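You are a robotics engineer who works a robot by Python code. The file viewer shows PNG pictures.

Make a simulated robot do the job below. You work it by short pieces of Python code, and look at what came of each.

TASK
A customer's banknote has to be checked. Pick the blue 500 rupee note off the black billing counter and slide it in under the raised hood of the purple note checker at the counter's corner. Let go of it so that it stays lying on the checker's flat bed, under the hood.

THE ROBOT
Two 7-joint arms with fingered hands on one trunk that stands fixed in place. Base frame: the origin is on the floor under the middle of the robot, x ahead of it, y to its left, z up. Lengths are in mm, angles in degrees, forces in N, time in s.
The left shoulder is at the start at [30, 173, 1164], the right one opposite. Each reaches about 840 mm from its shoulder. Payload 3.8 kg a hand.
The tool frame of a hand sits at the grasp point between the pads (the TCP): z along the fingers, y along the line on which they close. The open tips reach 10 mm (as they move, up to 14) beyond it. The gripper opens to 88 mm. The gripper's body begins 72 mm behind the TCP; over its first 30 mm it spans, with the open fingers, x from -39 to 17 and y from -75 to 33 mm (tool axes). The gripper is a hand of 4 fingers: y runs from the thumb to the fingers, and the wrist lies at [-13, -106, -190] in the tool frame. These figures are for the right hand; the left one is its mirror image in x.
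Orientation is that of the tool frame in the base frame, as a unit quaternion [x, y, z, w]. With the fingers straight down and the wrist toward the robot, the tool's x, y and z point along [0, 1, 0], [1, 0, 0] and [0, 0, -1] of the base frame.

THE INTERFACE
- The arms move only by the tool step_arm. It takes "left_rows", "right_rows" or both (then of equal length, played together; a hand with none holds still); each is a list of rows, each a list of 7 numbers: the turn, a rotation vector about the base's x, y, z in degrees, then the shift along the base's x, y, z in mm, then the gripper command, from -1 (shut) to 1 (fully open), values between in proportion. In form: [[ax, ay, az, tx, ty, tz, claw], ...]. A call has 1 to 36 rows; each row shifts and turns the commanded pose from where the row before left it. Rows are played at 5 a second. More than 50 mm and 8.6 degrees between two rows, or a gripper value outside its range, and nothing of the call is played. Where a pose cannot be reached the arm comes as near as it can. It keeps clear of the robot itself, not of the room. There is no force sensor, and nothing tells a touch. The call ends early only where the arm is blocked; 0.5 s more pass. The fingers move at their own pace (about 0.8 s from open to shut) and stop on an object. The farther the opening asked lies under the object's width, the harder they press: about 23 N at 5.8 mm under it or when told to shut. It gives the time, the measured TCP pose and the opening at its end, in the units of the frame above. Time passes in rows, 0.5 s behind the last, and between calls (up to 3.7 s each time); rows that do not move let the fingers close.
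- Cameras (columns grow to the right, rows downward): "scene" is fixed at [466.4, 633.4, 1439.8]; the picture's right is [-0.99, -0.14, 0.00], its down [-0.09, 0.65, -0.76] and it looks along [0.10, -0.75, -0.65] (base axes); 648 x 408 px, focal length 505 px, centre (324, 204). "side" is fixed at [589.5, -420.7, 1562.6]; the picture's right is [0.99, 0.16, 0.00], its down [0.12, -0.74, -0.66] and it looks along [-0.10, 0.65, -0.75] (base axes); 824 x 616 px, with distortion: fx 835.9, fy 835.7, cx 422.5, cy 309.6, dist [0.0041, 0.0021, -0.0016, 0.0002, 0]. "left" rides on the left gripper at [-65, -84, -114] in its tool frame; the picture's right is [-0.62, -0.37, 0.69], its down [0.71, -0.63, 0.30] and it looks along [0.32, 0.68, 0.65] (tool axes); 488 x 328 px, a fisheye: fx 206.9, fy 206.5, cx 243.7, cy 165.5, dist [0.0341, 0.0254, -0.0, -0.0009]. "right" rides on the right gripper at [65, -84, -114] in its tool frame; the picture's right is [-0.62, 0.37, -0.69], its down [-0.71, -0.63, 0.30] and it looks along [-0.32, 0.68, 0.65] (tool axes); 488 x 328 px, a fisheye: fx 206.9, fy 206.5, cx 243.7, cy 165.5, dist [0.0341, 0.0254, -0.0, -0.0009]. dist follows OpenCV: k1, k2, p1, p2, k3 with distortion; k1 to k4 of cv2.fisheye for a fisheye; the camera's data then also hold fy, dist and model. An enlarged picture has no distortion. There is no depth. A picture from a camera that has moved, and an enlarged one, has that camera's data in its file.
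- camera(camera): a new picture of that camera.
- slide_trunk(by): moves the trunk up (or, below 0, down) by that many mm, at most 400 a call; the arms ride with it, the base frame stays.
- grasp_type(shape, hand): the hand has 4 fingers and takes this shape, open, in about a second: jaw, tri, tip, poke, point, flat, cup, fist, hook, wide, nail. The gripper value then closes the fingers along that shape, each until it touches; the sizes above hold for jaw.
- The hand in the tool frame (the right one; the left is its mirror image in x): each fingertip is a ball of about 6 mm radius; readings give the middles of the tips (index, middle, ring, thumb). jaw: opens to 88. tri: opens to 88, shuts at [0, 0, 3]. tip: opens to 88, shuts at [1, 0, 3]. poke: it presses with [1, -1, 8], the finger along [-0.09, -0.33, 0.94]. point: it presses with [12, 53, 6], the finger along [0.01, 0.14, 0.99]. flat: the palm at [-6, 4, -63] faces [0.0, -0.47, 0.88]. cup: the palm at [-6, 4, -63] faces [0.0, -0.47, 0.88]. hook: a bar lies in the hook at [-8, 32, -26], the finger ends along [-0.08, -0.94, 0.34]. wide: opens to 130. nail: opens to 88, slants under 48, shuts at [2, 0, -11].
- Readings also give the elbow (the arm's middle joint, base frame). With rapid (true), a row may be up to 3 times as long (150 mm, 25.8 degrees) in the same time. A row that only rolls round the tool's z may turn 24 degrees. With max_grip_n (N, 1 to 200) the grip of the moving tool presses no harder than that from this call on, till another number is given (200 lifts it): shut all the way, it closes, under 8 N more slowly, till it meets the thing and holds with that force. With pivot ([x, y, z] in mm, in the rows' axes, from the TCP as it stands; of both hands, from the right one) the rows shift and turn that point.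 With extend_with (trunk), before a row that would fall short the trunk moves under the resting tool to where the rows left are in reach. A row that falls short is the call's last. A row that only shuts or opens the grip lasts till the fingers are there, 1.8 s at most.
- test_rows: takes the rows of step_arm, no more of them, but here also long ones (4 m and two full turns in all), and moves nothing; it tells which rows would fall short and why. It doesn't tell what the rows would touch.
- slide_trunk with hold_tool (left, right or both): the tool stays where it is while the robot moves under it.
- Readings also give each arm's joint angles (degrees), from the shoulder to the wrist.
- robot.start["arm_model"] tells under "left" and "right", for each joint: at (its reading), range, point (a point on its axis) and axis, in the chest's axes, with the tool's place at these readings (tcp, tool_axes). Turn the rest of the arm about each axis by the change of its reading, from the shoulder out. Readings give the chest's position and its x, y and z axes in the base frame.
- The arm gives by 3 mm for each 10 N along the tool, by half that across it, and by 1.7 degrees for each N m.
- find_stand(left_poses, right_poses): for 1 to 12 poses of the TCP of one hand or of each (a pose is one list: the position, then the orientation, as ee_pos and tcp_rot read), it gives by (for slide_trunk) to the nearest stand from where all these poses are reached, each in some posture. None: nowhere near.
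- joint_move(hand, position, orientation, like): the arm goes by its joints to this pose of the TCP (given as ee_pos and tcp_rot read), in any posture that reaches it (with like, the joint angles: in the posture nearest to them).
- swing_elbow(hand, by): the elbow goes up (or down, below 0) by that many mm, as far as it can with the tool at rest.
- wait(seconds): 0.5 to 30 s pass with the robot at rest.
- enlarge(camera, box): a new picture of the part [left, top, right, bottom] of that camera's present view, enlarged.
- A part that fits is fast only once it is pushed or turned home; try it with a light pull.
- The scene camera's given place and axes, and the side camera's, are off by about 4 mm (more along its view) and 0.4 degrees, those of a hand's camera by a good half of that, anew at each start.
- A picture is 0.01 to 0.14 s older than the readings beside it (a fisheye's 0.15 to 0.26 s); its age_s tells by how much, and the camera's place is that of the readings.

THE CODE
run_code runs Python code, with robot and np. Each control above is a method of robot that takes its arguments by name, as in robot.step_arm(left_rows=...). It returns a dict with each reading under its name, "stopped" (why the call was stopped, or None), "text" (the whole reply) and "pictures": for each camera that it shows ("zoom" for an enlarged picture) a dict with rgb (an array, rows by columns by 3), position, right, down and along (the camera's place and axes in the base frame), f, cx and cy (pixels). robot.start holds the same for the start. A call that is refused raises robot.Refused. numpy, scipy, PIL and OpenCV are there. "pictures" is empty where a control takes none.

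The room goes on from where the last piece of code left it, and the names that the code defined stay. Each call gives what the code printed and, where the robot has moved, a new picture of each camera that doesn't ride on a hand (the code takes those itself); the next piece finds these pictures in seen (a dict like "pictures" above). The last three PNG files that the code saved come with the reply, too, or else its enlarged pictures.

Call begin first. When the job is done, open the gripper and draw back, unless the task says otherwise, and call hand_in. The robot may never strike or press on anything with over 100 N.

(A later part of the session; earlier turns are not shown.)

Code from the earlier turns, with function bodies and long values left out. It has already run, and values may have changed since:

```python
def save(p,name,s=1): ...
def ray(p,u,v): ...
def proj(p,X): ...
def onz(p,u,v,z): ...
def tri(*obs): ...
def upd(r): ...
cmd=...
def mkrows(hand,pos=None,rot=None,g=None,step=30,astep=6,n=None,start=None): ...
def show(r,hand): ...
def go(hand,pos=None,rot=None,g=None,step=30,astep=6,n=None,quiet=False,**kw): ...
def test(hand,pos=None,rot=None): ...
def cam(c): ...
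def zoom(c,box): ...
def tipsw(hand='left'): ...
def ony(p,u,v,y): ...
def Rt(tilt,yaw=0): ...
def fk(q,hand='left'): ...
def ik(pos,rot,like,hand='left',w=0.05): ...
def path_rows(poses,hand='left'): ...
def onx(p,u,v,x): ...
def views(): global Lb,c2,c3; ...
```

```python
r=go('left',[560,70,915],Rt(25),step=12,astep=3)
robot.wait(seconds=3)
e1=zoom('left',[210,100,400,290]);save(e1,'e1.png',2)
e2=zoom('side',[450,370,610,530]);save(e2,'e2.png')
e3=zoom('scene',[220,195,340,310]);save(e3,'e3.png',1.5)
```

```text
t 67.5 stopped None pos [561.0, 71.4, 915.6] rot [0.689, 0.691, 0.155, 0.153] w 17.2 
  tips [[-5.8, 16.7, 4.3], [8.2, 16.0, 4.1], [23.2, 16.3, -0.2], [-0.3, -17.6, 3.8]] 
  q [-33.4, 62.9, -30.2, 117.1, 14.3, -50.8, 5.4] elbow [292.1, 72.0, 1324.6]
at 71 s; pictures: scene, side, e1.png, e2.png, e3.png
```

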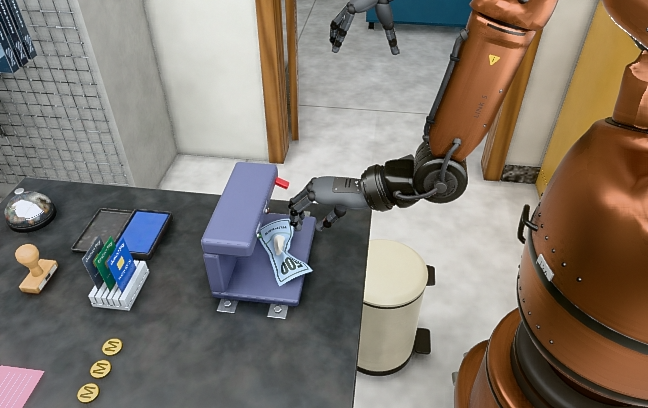

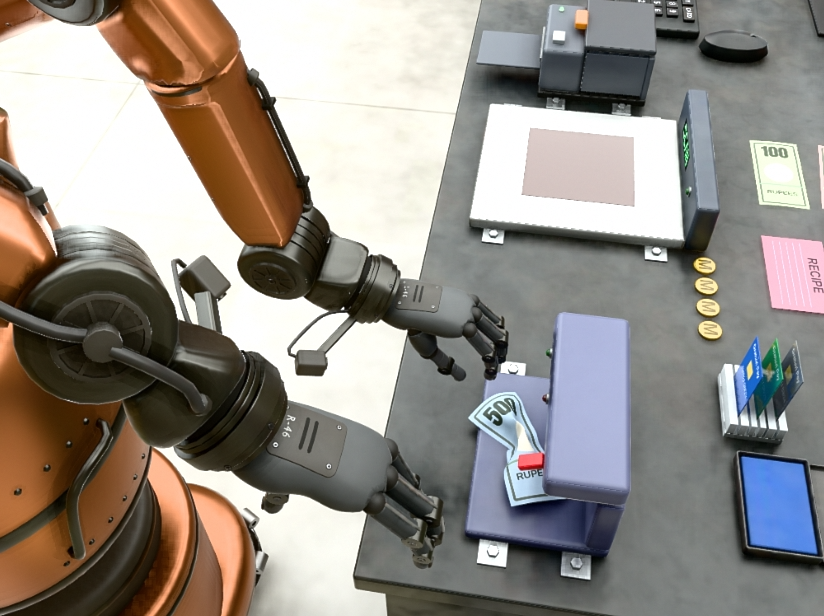

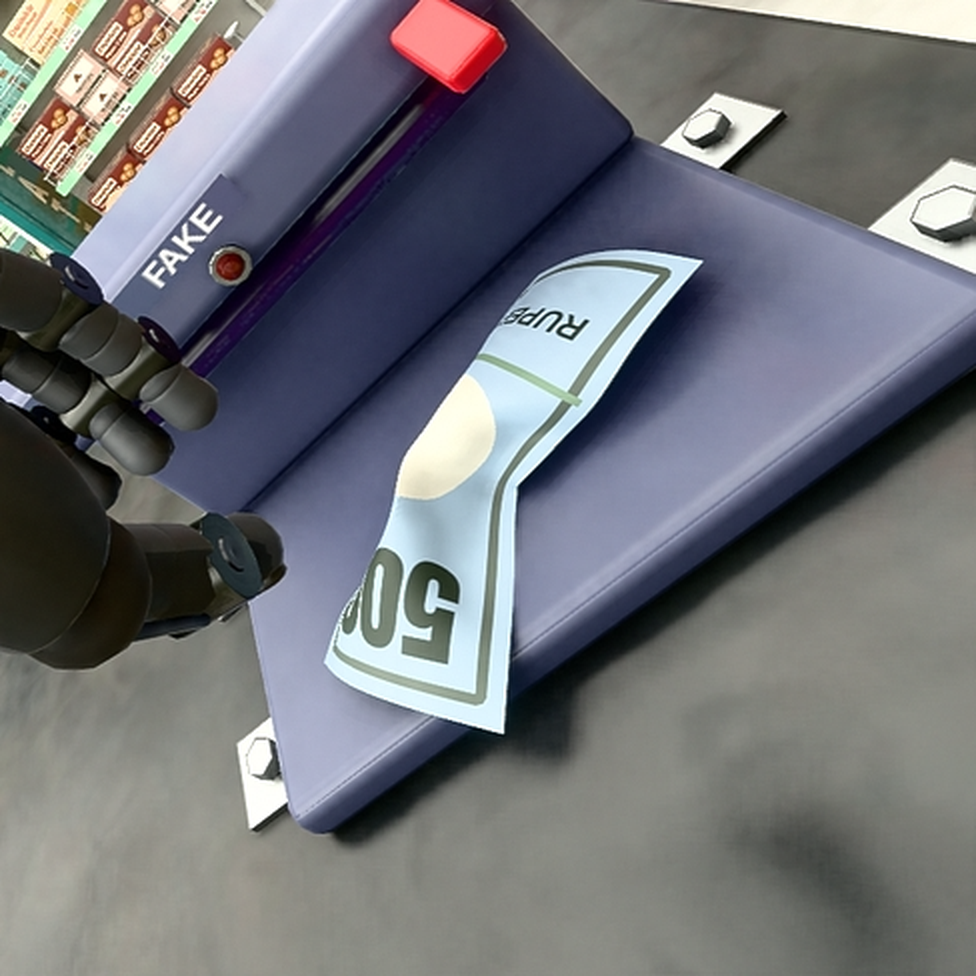

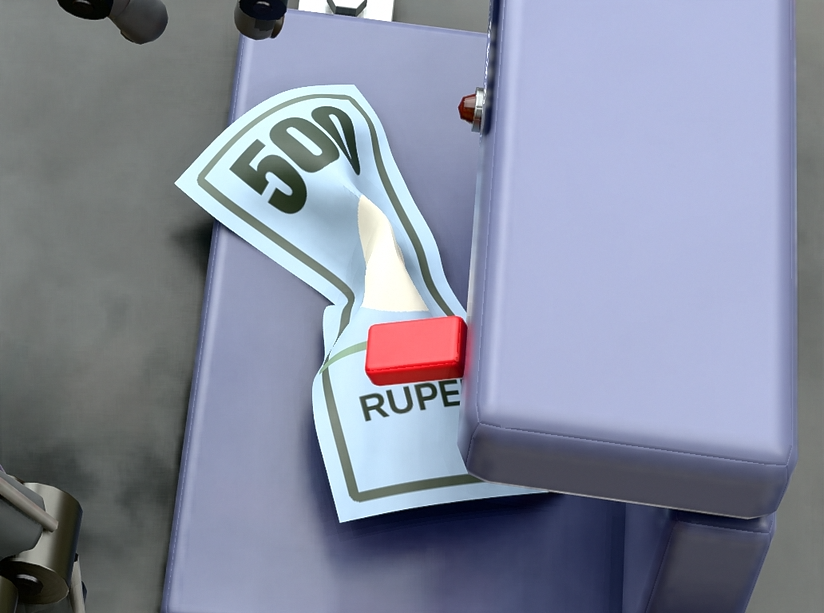

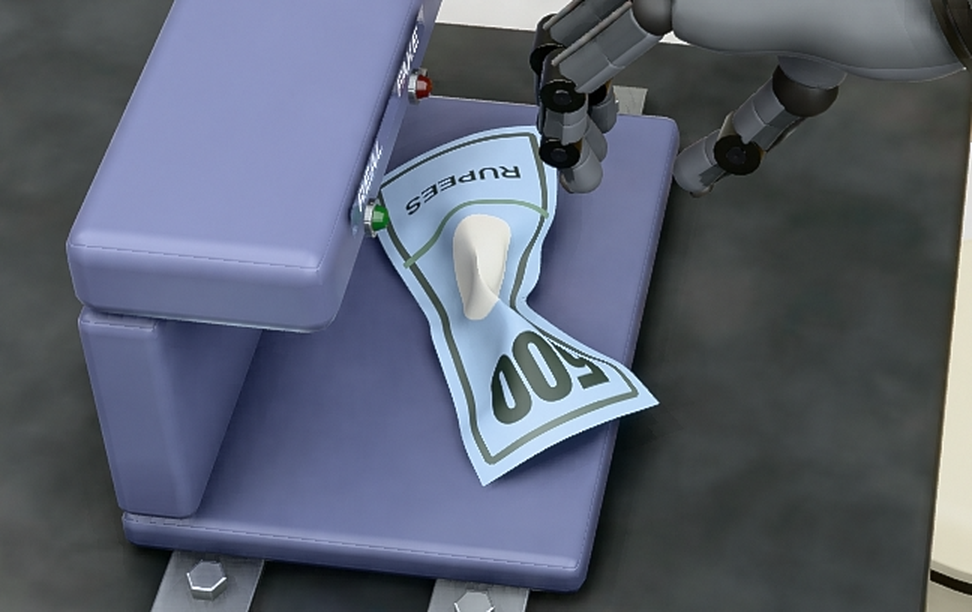

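```python
E1=lambda u,v:(e1,u/2,v/2);E2=lambda u,v:(e2,u,v);E3=lambda u,v:(e3,u/1.5,v/1.5)
print('+y near',tri(E1(503,734),E2(174,183),E3(659,403)))
print('+y far',tri(E1(324,662),E2(353,85),E3(484,487)))
print('-y near',tri(E1(702,261),E2(339,522),E3(545,126)))
print('waist near',tri(E1(517,487),E2(331,305),E3(527,300)))
print('waist far',tri(E2(437,258),E3(430,322)))
print('thread near',tri(E1(580,402),E2(322,369),E3(547,213)))
print('thread far',onz(*E3(406,265),815))
print('circle +y end',tri(E1(398,497),E2(358,194),E3(478,319)))
print('circle -y end',tri(E1(466,375),E3(480,214)))
print('thread top',tri(E1(479,356),E3(480,201)))
print('-y far',onz(*E3(377,180),815))
```

```text
+y near (array([558.4,  81.9, 811.5]), [4.4, 0.9, 4.4])
+y far (array([605.4, 123.1, 812.8]), [3.8, 1.6, 4.0])
-y near (array([614.1, -24.2, 825.4]), [3.0, 1.5, 4.0])
waist near (array([606.8,  46.6, 814.9]), [2.7, 1.7, 4.0])
waist far (array([635. ,  62.8, 820.4]), [3.0, 3.0])
thread near (array([605.2,  18.8, 826.2]), [3.8, 1.1, 4.4])
thread far [652.8  33.9 815. ]
circle +y end (array([613.7,  72. , 832.1]), [1.9, 4.9, 6.4])
circle -y end (array([625.4,  34. , 838.6]), [2.8, 2.8])
thread top (array([626.8,  28.1, 838.8]), [2.5, 2.5])
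-y far [671.6  -4.1 815. ]
at 71 s; pictures: none, as the robot has not moved
```

```python
r=go('left',[500,70,930],Rt(10),step=15,astep=4)
r=upd(robot.grasp_type(shape='flat',hand='left'));cmd['left'][2]=1.0;show(r,'left')
print(tipsw())
save(cam('left'),'l.png',2)
c2=zoom('side',[280,230,560,440]);save(c2,'c2.png')
c3=zoom('scene',[240,130,440,280]);save(c3,'c3.png',1.4)
```

```text
t 72.0 stopped None pos [500.0, 70.8, 928.4] rot [0.704, 0.705, 0.06, 0.062] w 17.2 
  tips [[-5.8, 16.7, 4.3], [8.2, 16.0, 4.1], [23.2, 16.3, -0.2], [-0.3, -17.6, 3.8]] 
  q [-38.0, 52.1, -31.1, 124.9, 15.2, -32.8, 1.9] elbow [256.6, 90.9, 1376.7]
t 72.9 stopped None pos [500.1, 70.7, 928.3] rot [0.704, 0.705, 0.06, 0.061] w 80.5 
  tips [[-9.3, 76.9, -16.2], [9.6, 86.5, -15.7], [27.8, 79.0, -16.9], [-37.6, 45.7, -38.6]] 
  q [-37.9, 52.1, -31.1, 124.9, 15.2, -32.7, 1.9] elbow [257.0, 87.1, 1373.0]
[[573.1  61.5 957.4]
 [582.6  80.5 958.5]
 [575.   98.6 958.4]
 [538.6  33.2 974.2]]
at 73 s; pictures: scene, side, l.png, c2.png, c3.png
```

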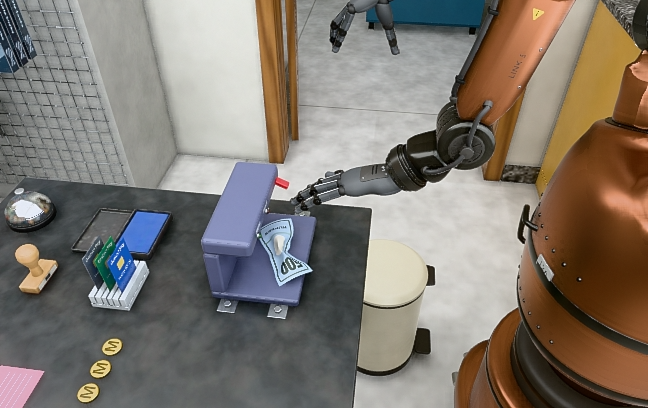

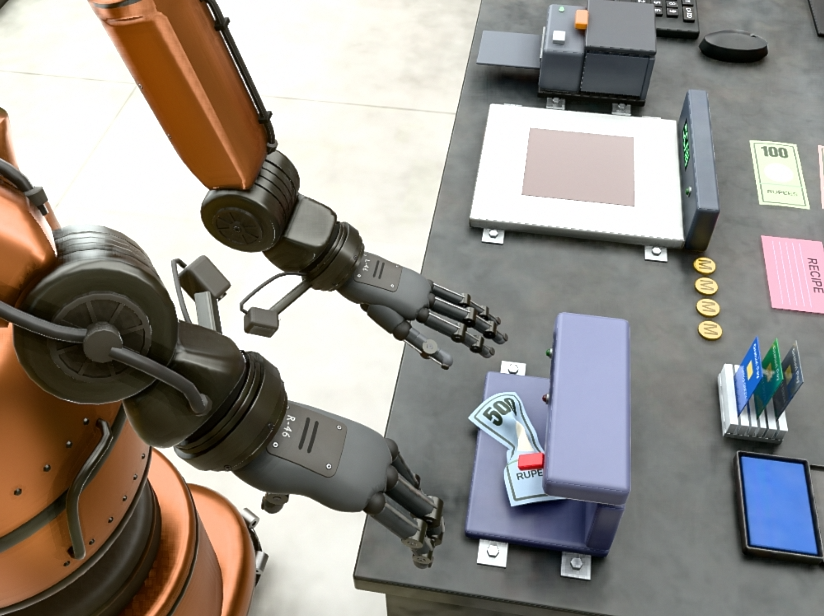

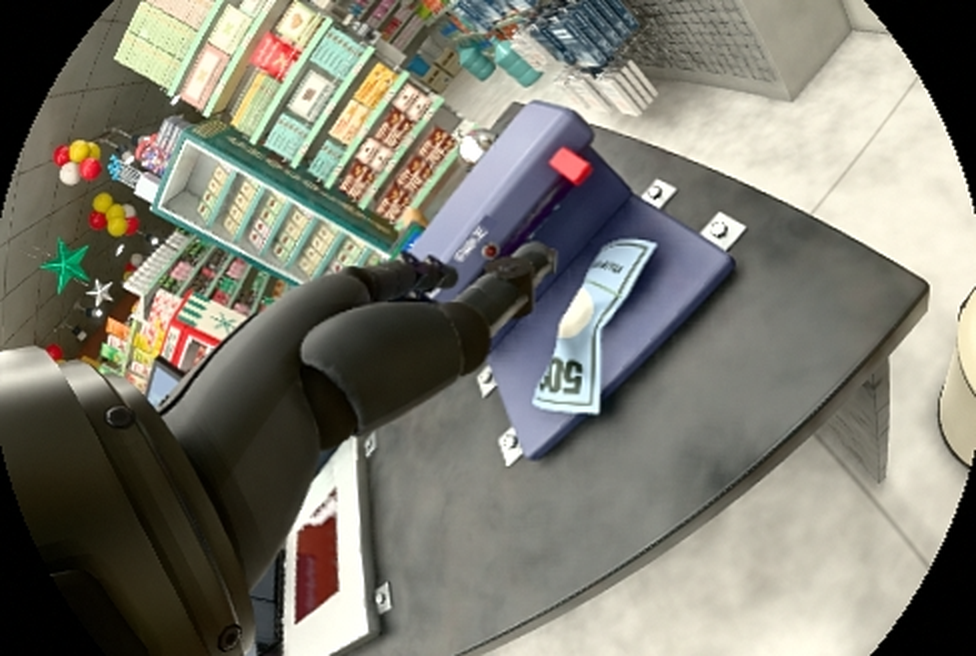

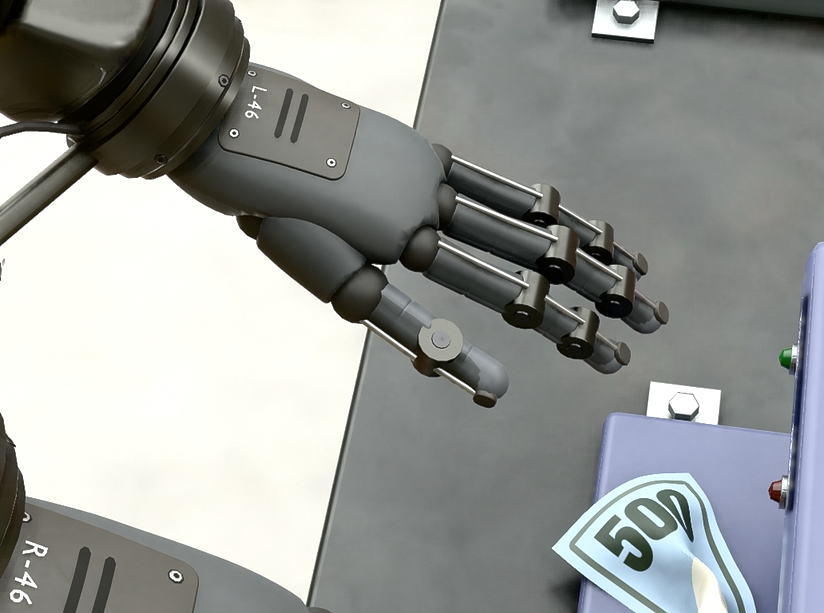

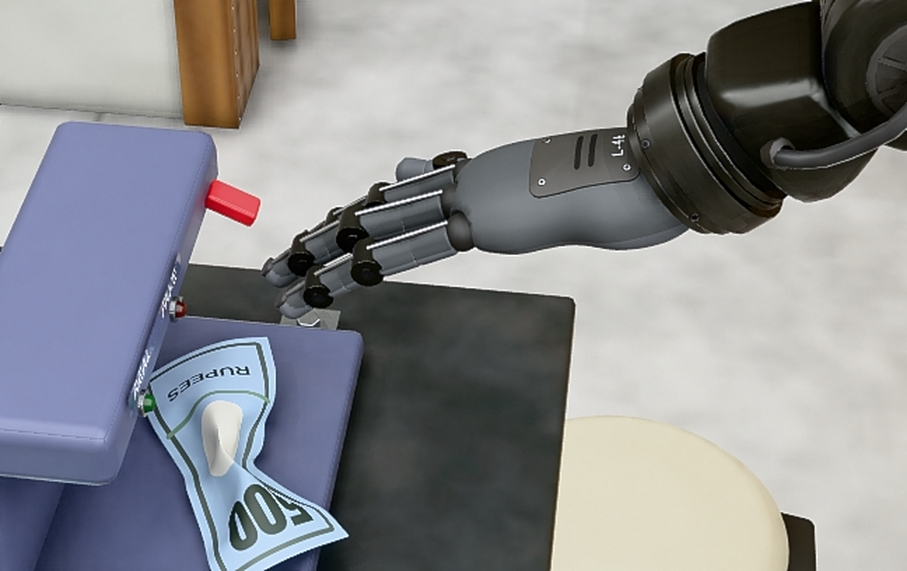

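```python
MT=np.array([9.6,86.5,-15.7])
def tipgo(P,rot,**kw):
    r=go('left',np.array(P,float)-rot.apply(MT),rot,quiet=True,**kw)
    print('cmd',P,'stopped',r['stopped'],'dev',np.array(r['left_ee_pos'])-cmd['left'][0],'q',r['left_joint angles'],'\n',tipsw().tolist() if 0 else np.round(tipsw(),1).tolist())
    return r
Rf=Rt(10,12)
rows,e=path_rows([(np.array(P,float)-Rf.apply(MT),Rf) for P in [[570,35,865],[630,33,852],[630,33,818],[670,50,818]]])
print(robot.test_rows(left_rows=rows)['text'])
r=tipgo([570,35,865],Rf,step=15,astep=3)
r=tipgo([630,33,853],Rf,step=10)
def views2():
    global e1,e2,e3
    e1=zoom('left',[200,70,370,240]);save(e1,'e1.png',1.6)
    e2=zoom('side',[440,360,610,530]);save(e2,'e2.png')
    e3=zoom('scene',[220,195,340,310]);save(e3,'e3.png',1.4)
views2()
```

```text
every row is in reach
left fingertips at the last pose, as now bent (base frame): [[665.0, 30.0, 816.0], [671.0, 50.0, 817.0], [660.0, 66.0, 817.0], [637.0, -4.0, 833.0]]
cmd [570, 35, 865] stopped None dev [-0.3 -1.1 -1. ] q [-47.1, 75.6, -29.3, 112.3, 42.5, -33.6, 6.2] 
 [[567.1, 14.3, 867.9], [572.7, 33.4, 864.8], [560.5, 49.5, 867.5], [537.2, -18.1, 879.4]]
cmd [630, 33, 853] stopped None dev [-0.3 -0.9 -0.5] q [-43.5, 80.7, -33.2, 98.1, 45.5, -24.8, 0.9] 
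 [[627.1, 12.5, 856.4], [632.7, 31.6, 853.3], [620.5, 47.7, 856.0], [597.2, -19.9, 867.9]]
at 77 s; pictures: scene, side, e1.png, e2.png, e3.png
```

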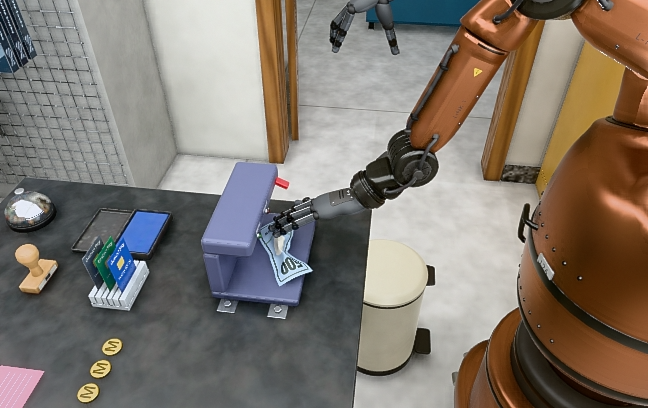

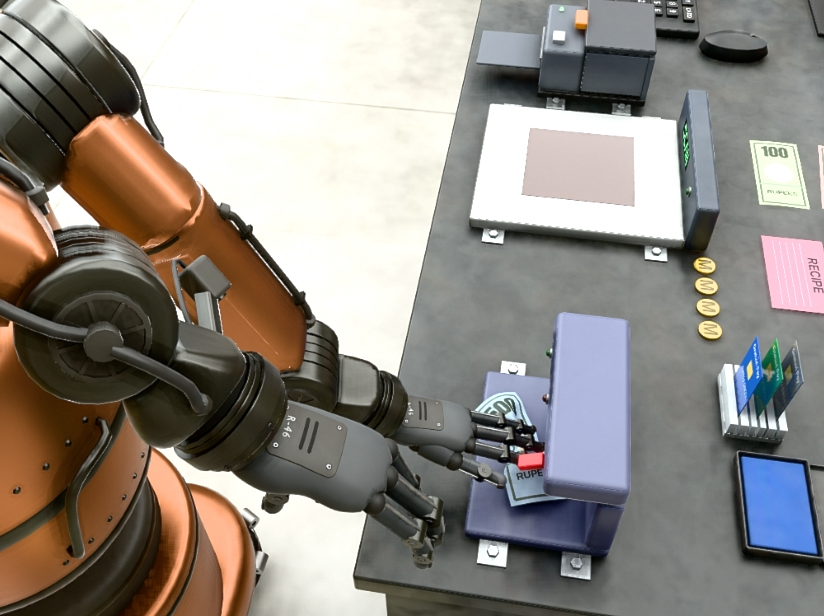

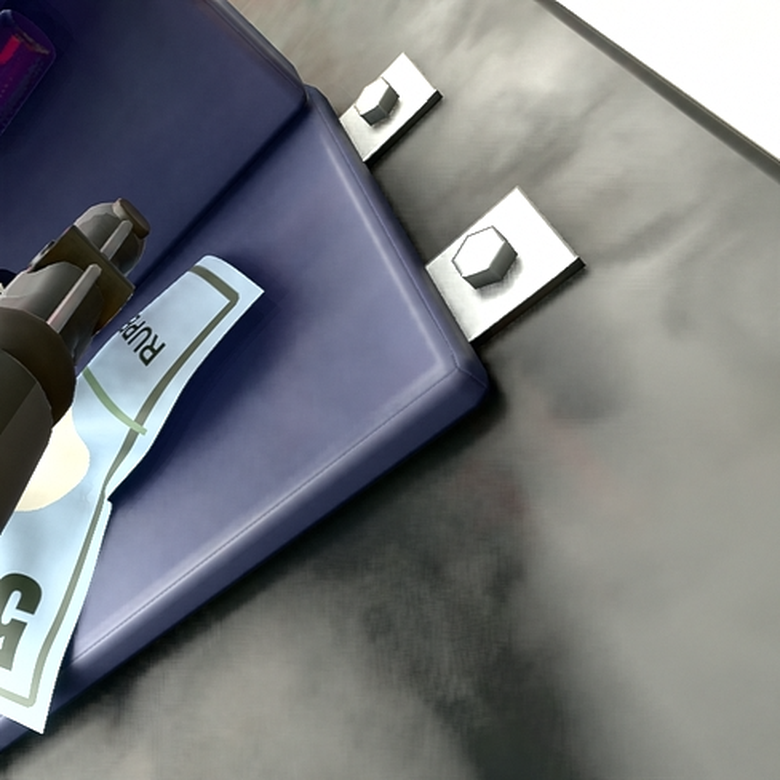

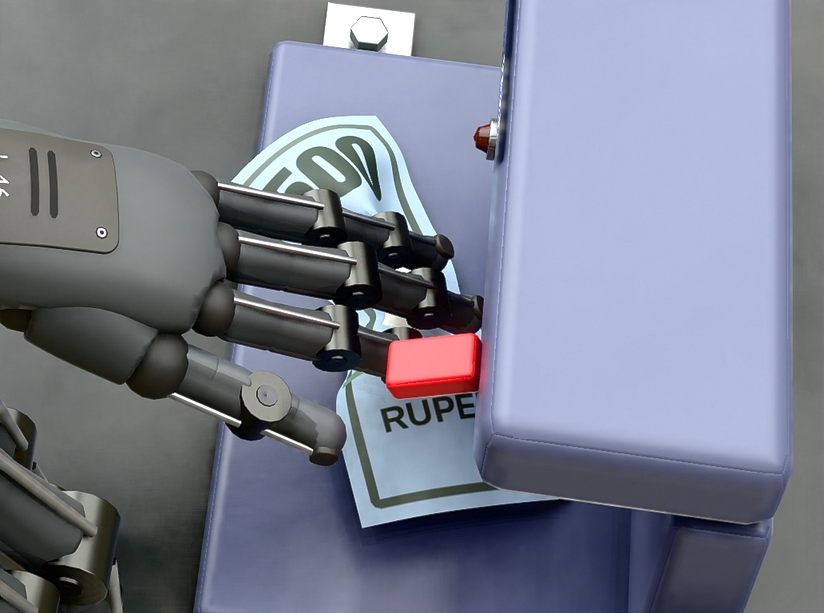

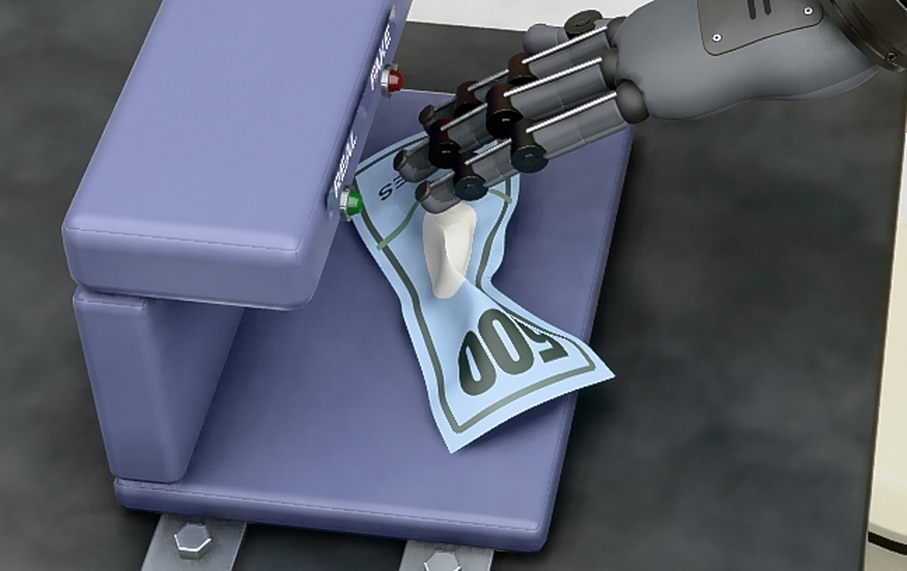

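```python
r=tipgo([627,33,833],Rf,step=3)
views2()
```

```text
cmd [627, 33, 833] stopped None dev [ 1.  -1.1 -1.4] q [-42.1, 83.4, -32.0, 96.5, 45.0, -26.5, 1.9] 
 [[625.3, 12.3, 835.8], [630.9, 31.4, 832.7], [618.7, 47.5, 835.3], [595.4, -20.1, 847.1]]
at 79 s; pictures: scene, side, e1.png, e2.png, e3.png
```

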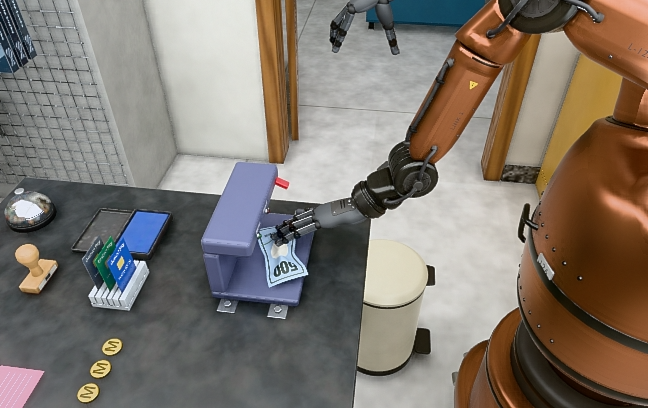

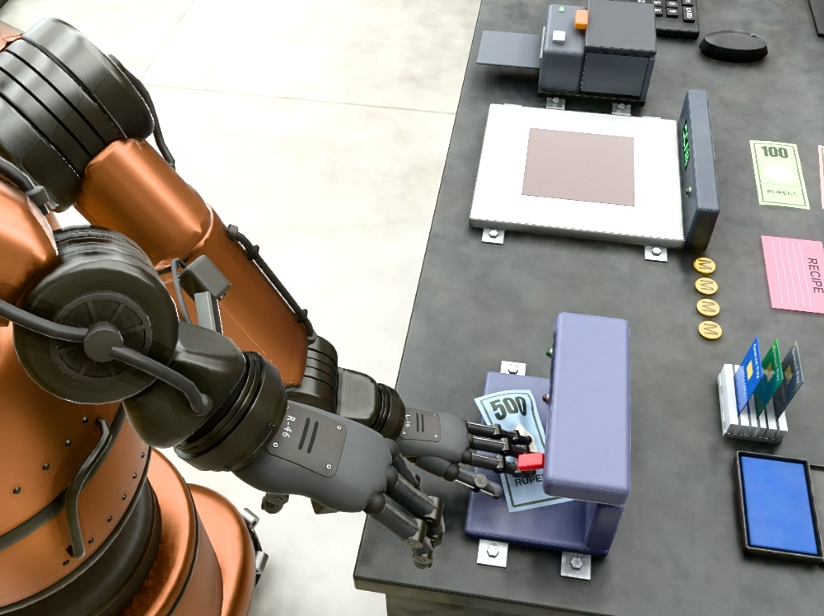

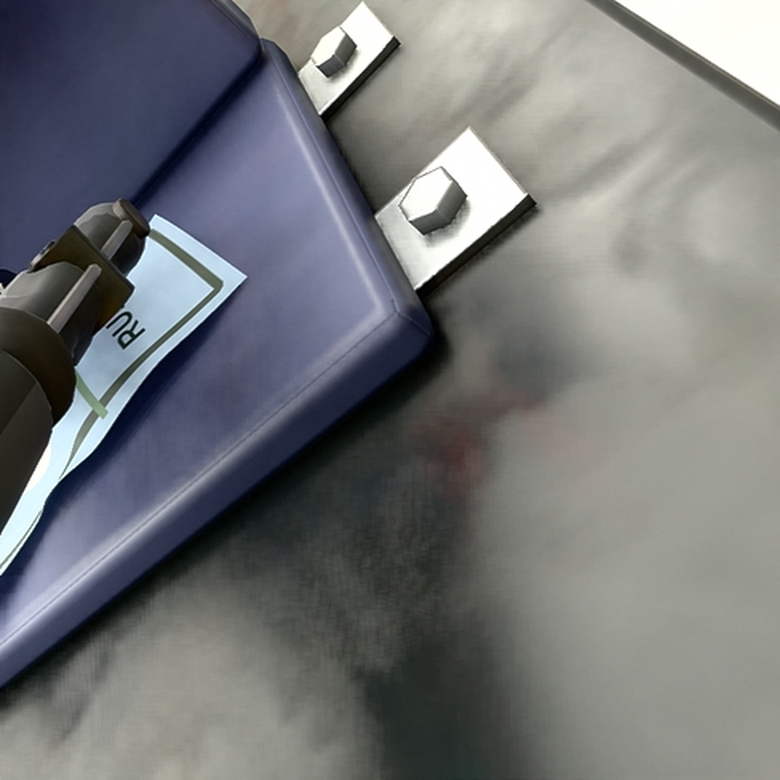

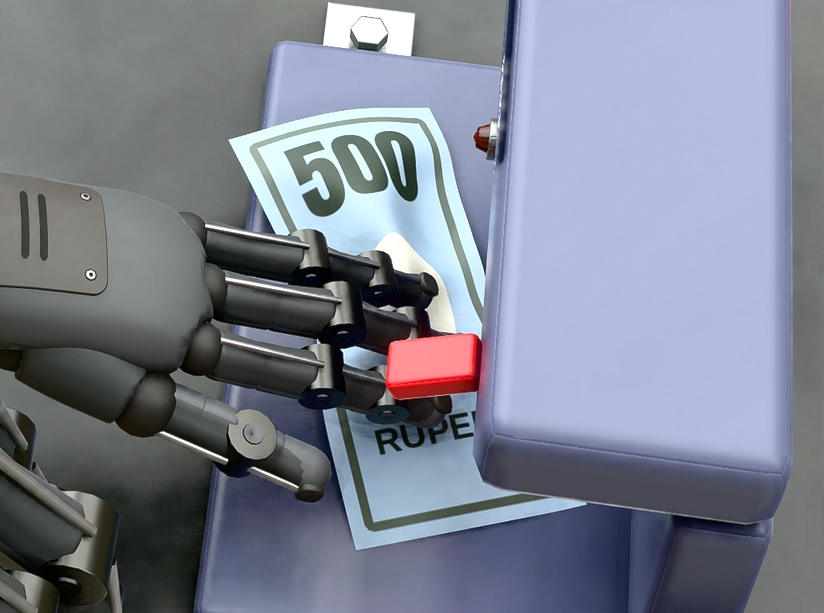

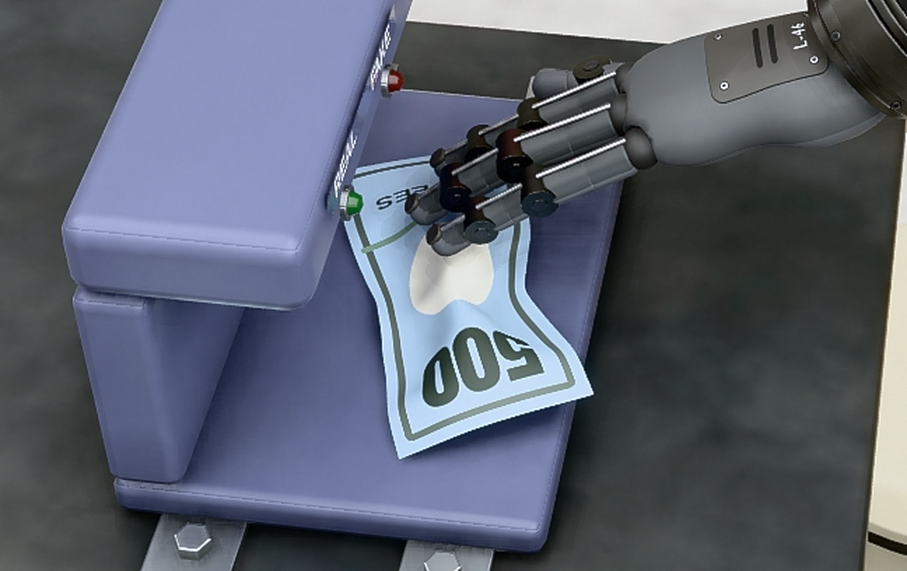

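```python
r=tipgo([627,33,823],Rf,step=3)
r=tipgo([627,33,820],Rf,step=2)
r=tipgo([627,33,817.5],Rf,step=2)
p3=zoom('scene',[220,195,340,310]);save(p3,'p3.png',1.4)
r=tipgo([624,36,848],Rf,step=6)
e2=zoom('side',[440,360,610,530]);save(e2,'e2.png')
e3=zoom('scene',[220,195,340,310]);save(e3,'e3.png',1.4)
```

```text
cmd [627, 33, 823] stopped None dev [ 0.8 -0.1 -1.9] q [-41.3, 84.8, -31.7, 95.4, 44.9, -27.1, 2.2] 
 [[625.1, 13.3, 825.3], [630.0, 32.8, 823.5], [620.5, 48.6, 826.3], [595.2, -19.1, 836.6]]
cmd [627, 33, 820] stopped None dev [0.8 0.3 0.4] q [-41.2, 85.3, -31.6, 95.1, 44.9, -27.3, 2.3] 
 [[625.1, 13.7, 824.6], [630.0, 33.2, 822.8], [618.7, 50.0, 824.5], [595.2, -18.7, 835.9]]
cmd [627, 33, 817.5] stopped None dev [ 0.5 -0.8  1.2] q [-41.1, 85.6, -31.5, 94.9, 45.0, -27.6, 2.4] 
 [[624.6, 12.3, 823.2], [630.9, 31.9, 821.8], [618.5, 47.8, 823.9], [594.6, -20.0, 834.3]]
cmd [624, 36, 848] stopped None dev [0.8 0.5 0.1] q [-42.6, 80.6, -32.1, 99.2, 44.0, -26.6, 1.9] 
 [[622.1, 17.0, 852.0], [626.0, 35.5, 845.4], [616.2, 52.8, 853.0], [592.3, -15.4, 863.5]]
at 83 s; pictures: scene, side, p3.png, e2.png, e3.png
```

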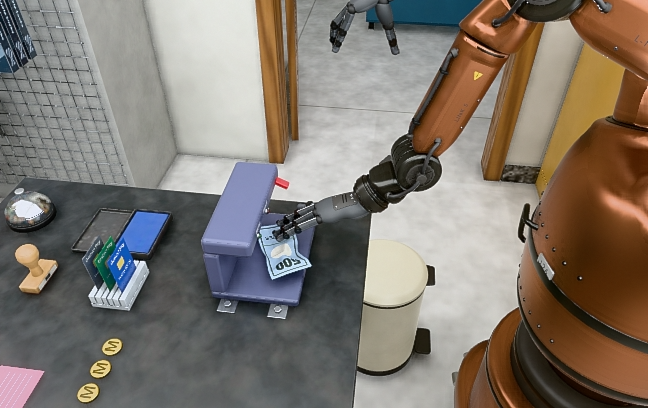

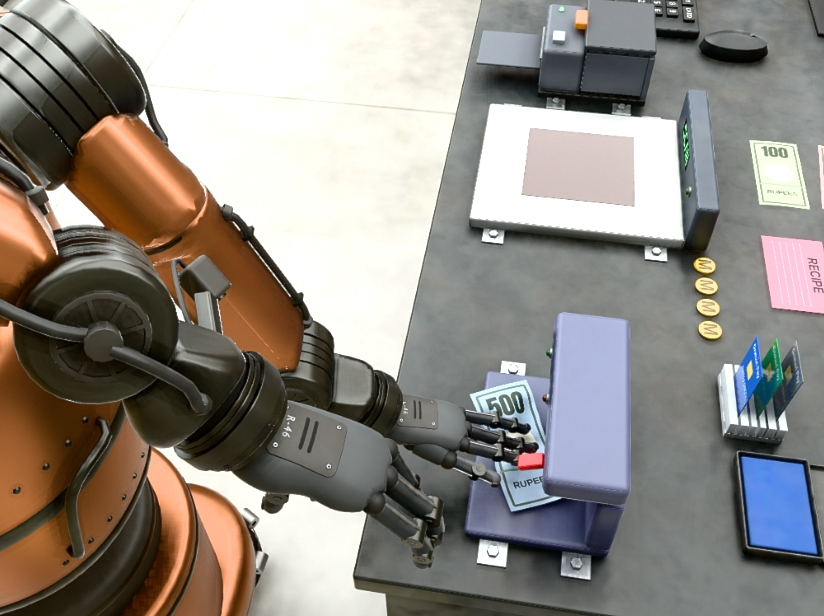

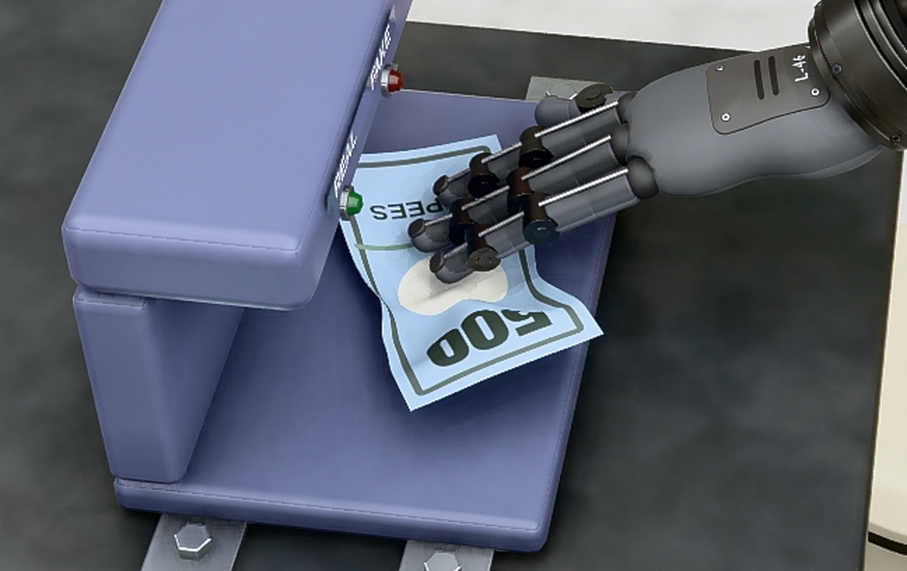

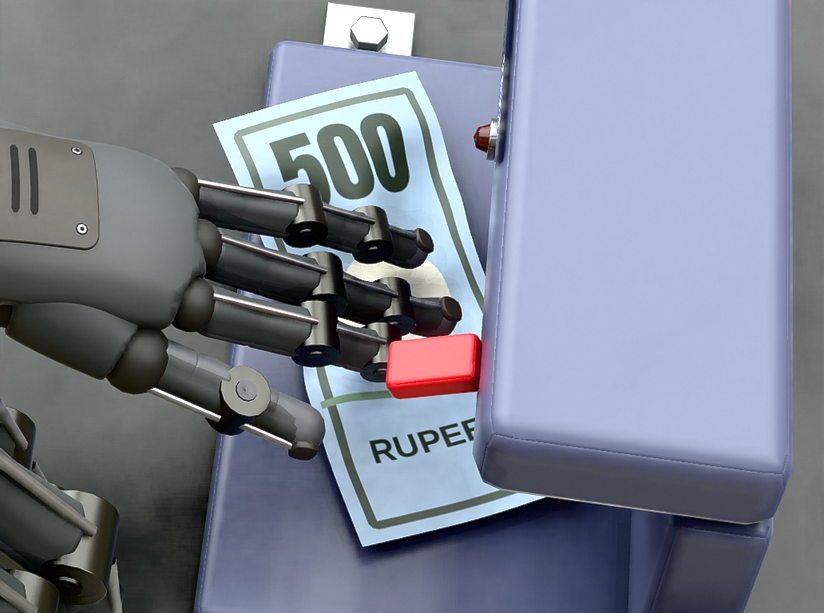

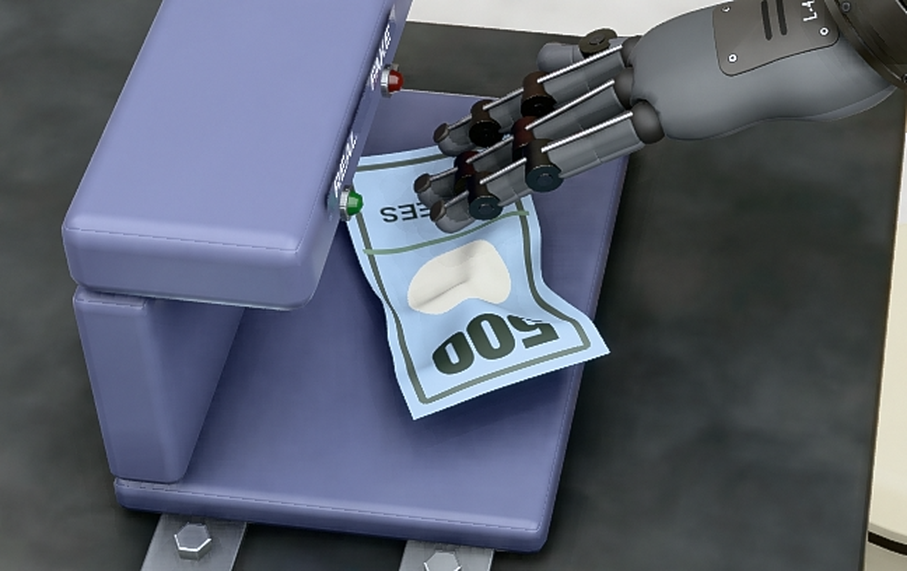

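```python
E2=lambda u,v:(e2,u,v);E3=lambda u,v:(e3,u/1.4,v/1.4)
print('+y near',tri(E2(213,123),E3(609,352)))
print('+y far',tri(E2(416,71),E3(414,419)))
print('thread near',tri(E2(321,405),E3(528,213)))
print('mid 0',tri(E2(334,164),E3(497,340)))
print('-y near',onz(*E2(363,547),816))
r=tipgo([612,45,858],Rf,step=8)
r=tipgo([607,88,858],Rf,step=12)
e2=zoom('side',[440,360,610,530]);save(e2,'e2.png')
e3=zoom('scene',[220,195,340,310]);save(e3,'e3.png',1.4)
e1=zoom('left',[200,70,400,270]);save(e1,'e1.png',1.6)
```

```text
+y near (array([559.7,  92.8, 838.9]), [2.0, 2.0])
+y far (array([617.1, 124.9, 833.9]), [2.0, 2.0])
thread near (array([600.7,  15.4, 820.5]), [2.4, 2.4])
mid 0 (array([596.8,  87.9, 833.6]), [2.8, 2.8])
-y near [614.  -24.2 816. ]
cmd [612, 45, 858] stopped None dev [ 0.8  0.2 -1.7] q [-42.6, 77.7, -31.2, 104.0, 41.4, -29.1, 3.3] 
 [[610.1, 25.7, 860.2], [614.0, 44.2, 853.6], [604.2, 61.5, 861.2], [580.3, -6.7, 871.7]]
cmd [607, 88, 858] stopped None dev [ 0.9 -0.4 -0.6] q [-36.4, 74.0, -30.1, 109.0, 31.9, -34.0, 6.3] 
 [[605.2, 68.0, 861.5], [609.1, 86.5, 854.9], [599.3, 103.9, 862.5], [575.3, 35.7, 872.9]]
at 85 s; pictures: scene, side, e2.png, e3.png, e1.png
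```

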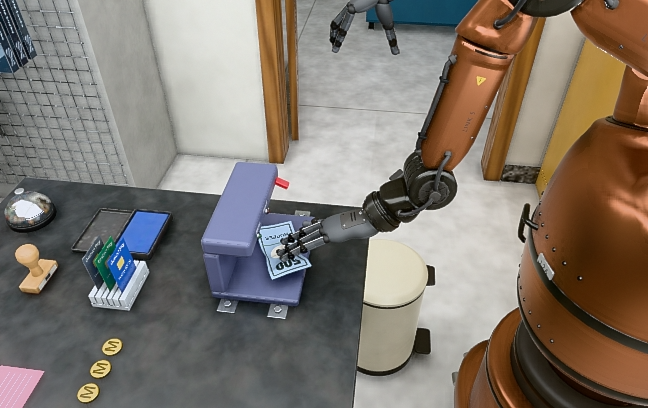

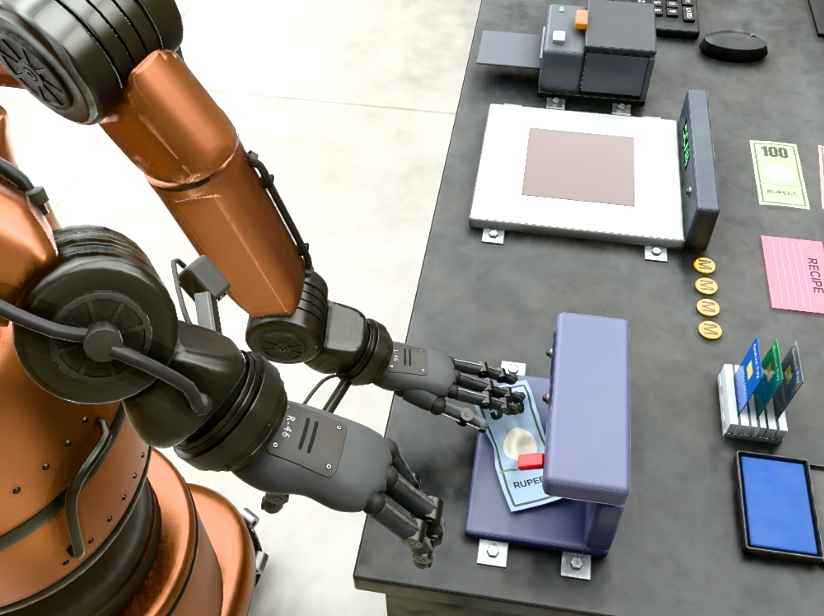

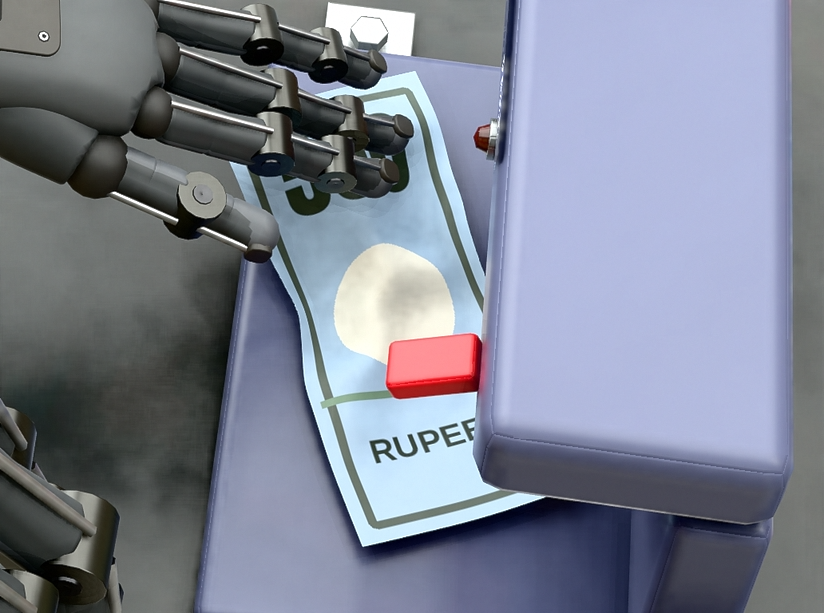

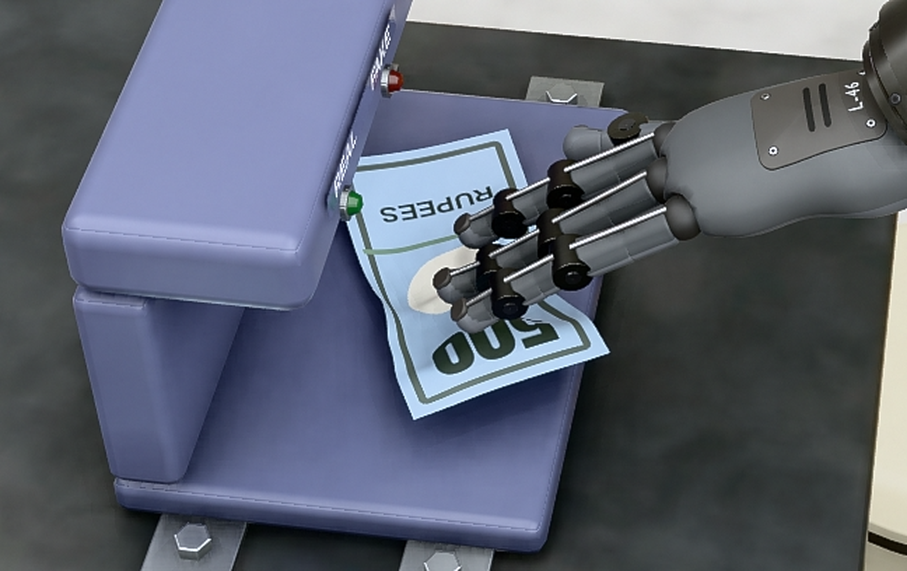

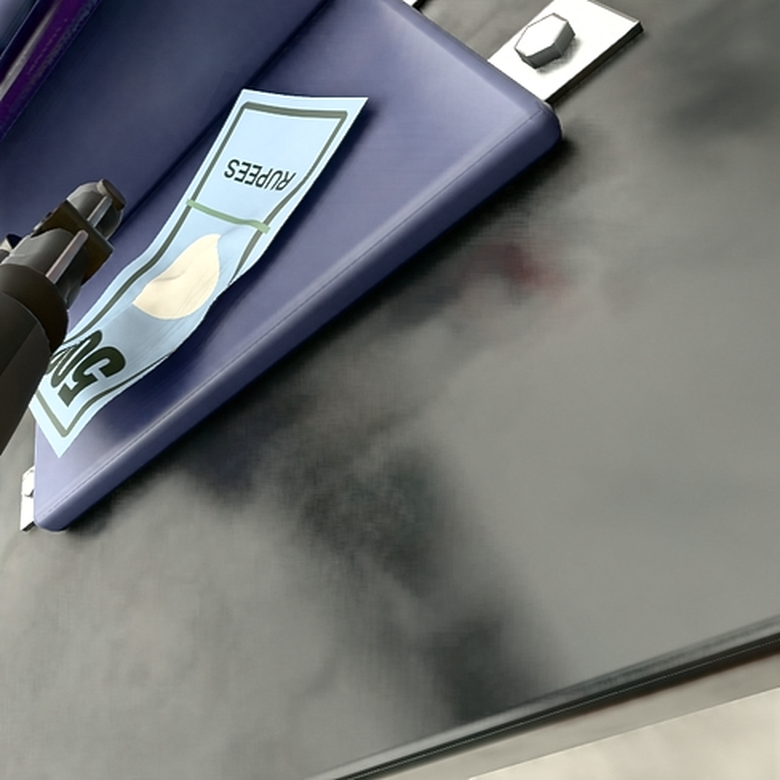

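```python
r=tipgo([618,58,848],Rf,step=10)
r=tipgo([618,58,817],Rf,step=4)
p3=zoom('scene',[220,195,340,310]);save(p3,'p3.png',1.4)
r=tipgo([618,58,855],Rf,step=7)
r=tipgo([606,86,856],Rf,step=10)
e3=zoom('scene',[220,195,340,310]);save(e3,'e3.png',1.4)
e1=zoom('left',[180,70,380,270]);save(e1,'e1.png',1.6)
```

```text
cmd [618, 58, 848] stopped None dev [-0.2 -0.6 -1.1] q [-39.6, 78.5, -30.8, 102.6, 38.8, -29.9, 3.9] 
 [[615.1, 37.9, 850.8], [619.0, 56.4, 844.3], [609.2, 73.7, 851.9], [585.4, 5.5, 862.3]]
cmd [618, 58, 817] stopped None dev [ 1.9 -0.6  0.1] q [-37.5, 83.1, -29.7, 99.3, 38.7, -32.2, 4.8] 
 [[617.2, 36.7, 822.2], [622.6, 56.8, 820.5], [611.2, 74.1, 822.5], [586.9, 5.4, 832.9]]
cmd [618, 58, 855] stopped None dev [ 0.8  0.6 -1.6] q [-39.9, 77.2, -30.9, 103.5, 38.8, -29.6, 3.4] 
 [[617.2, 37.3, 856.2], [621.1, 57.9, 853.2], [610.0, 74.2, 856.7], [586.4, 6.7, 868.7]]
cmd [606, 86, 856] stopped None dev [ 0.7 -1.  -0.8] q [-36.4, 74.6, -29.7, 108.5, 32.5, -34.2, 6.0] 
 [[605.0, 63.7, 858.2], [608.9, 84.2, 855.2], [597.8, 100.6, 858.7], [574.1, 33.1, 870.7]]
at 92 s; pictures: scene, side, p3.png, e3.png, e1.png
```

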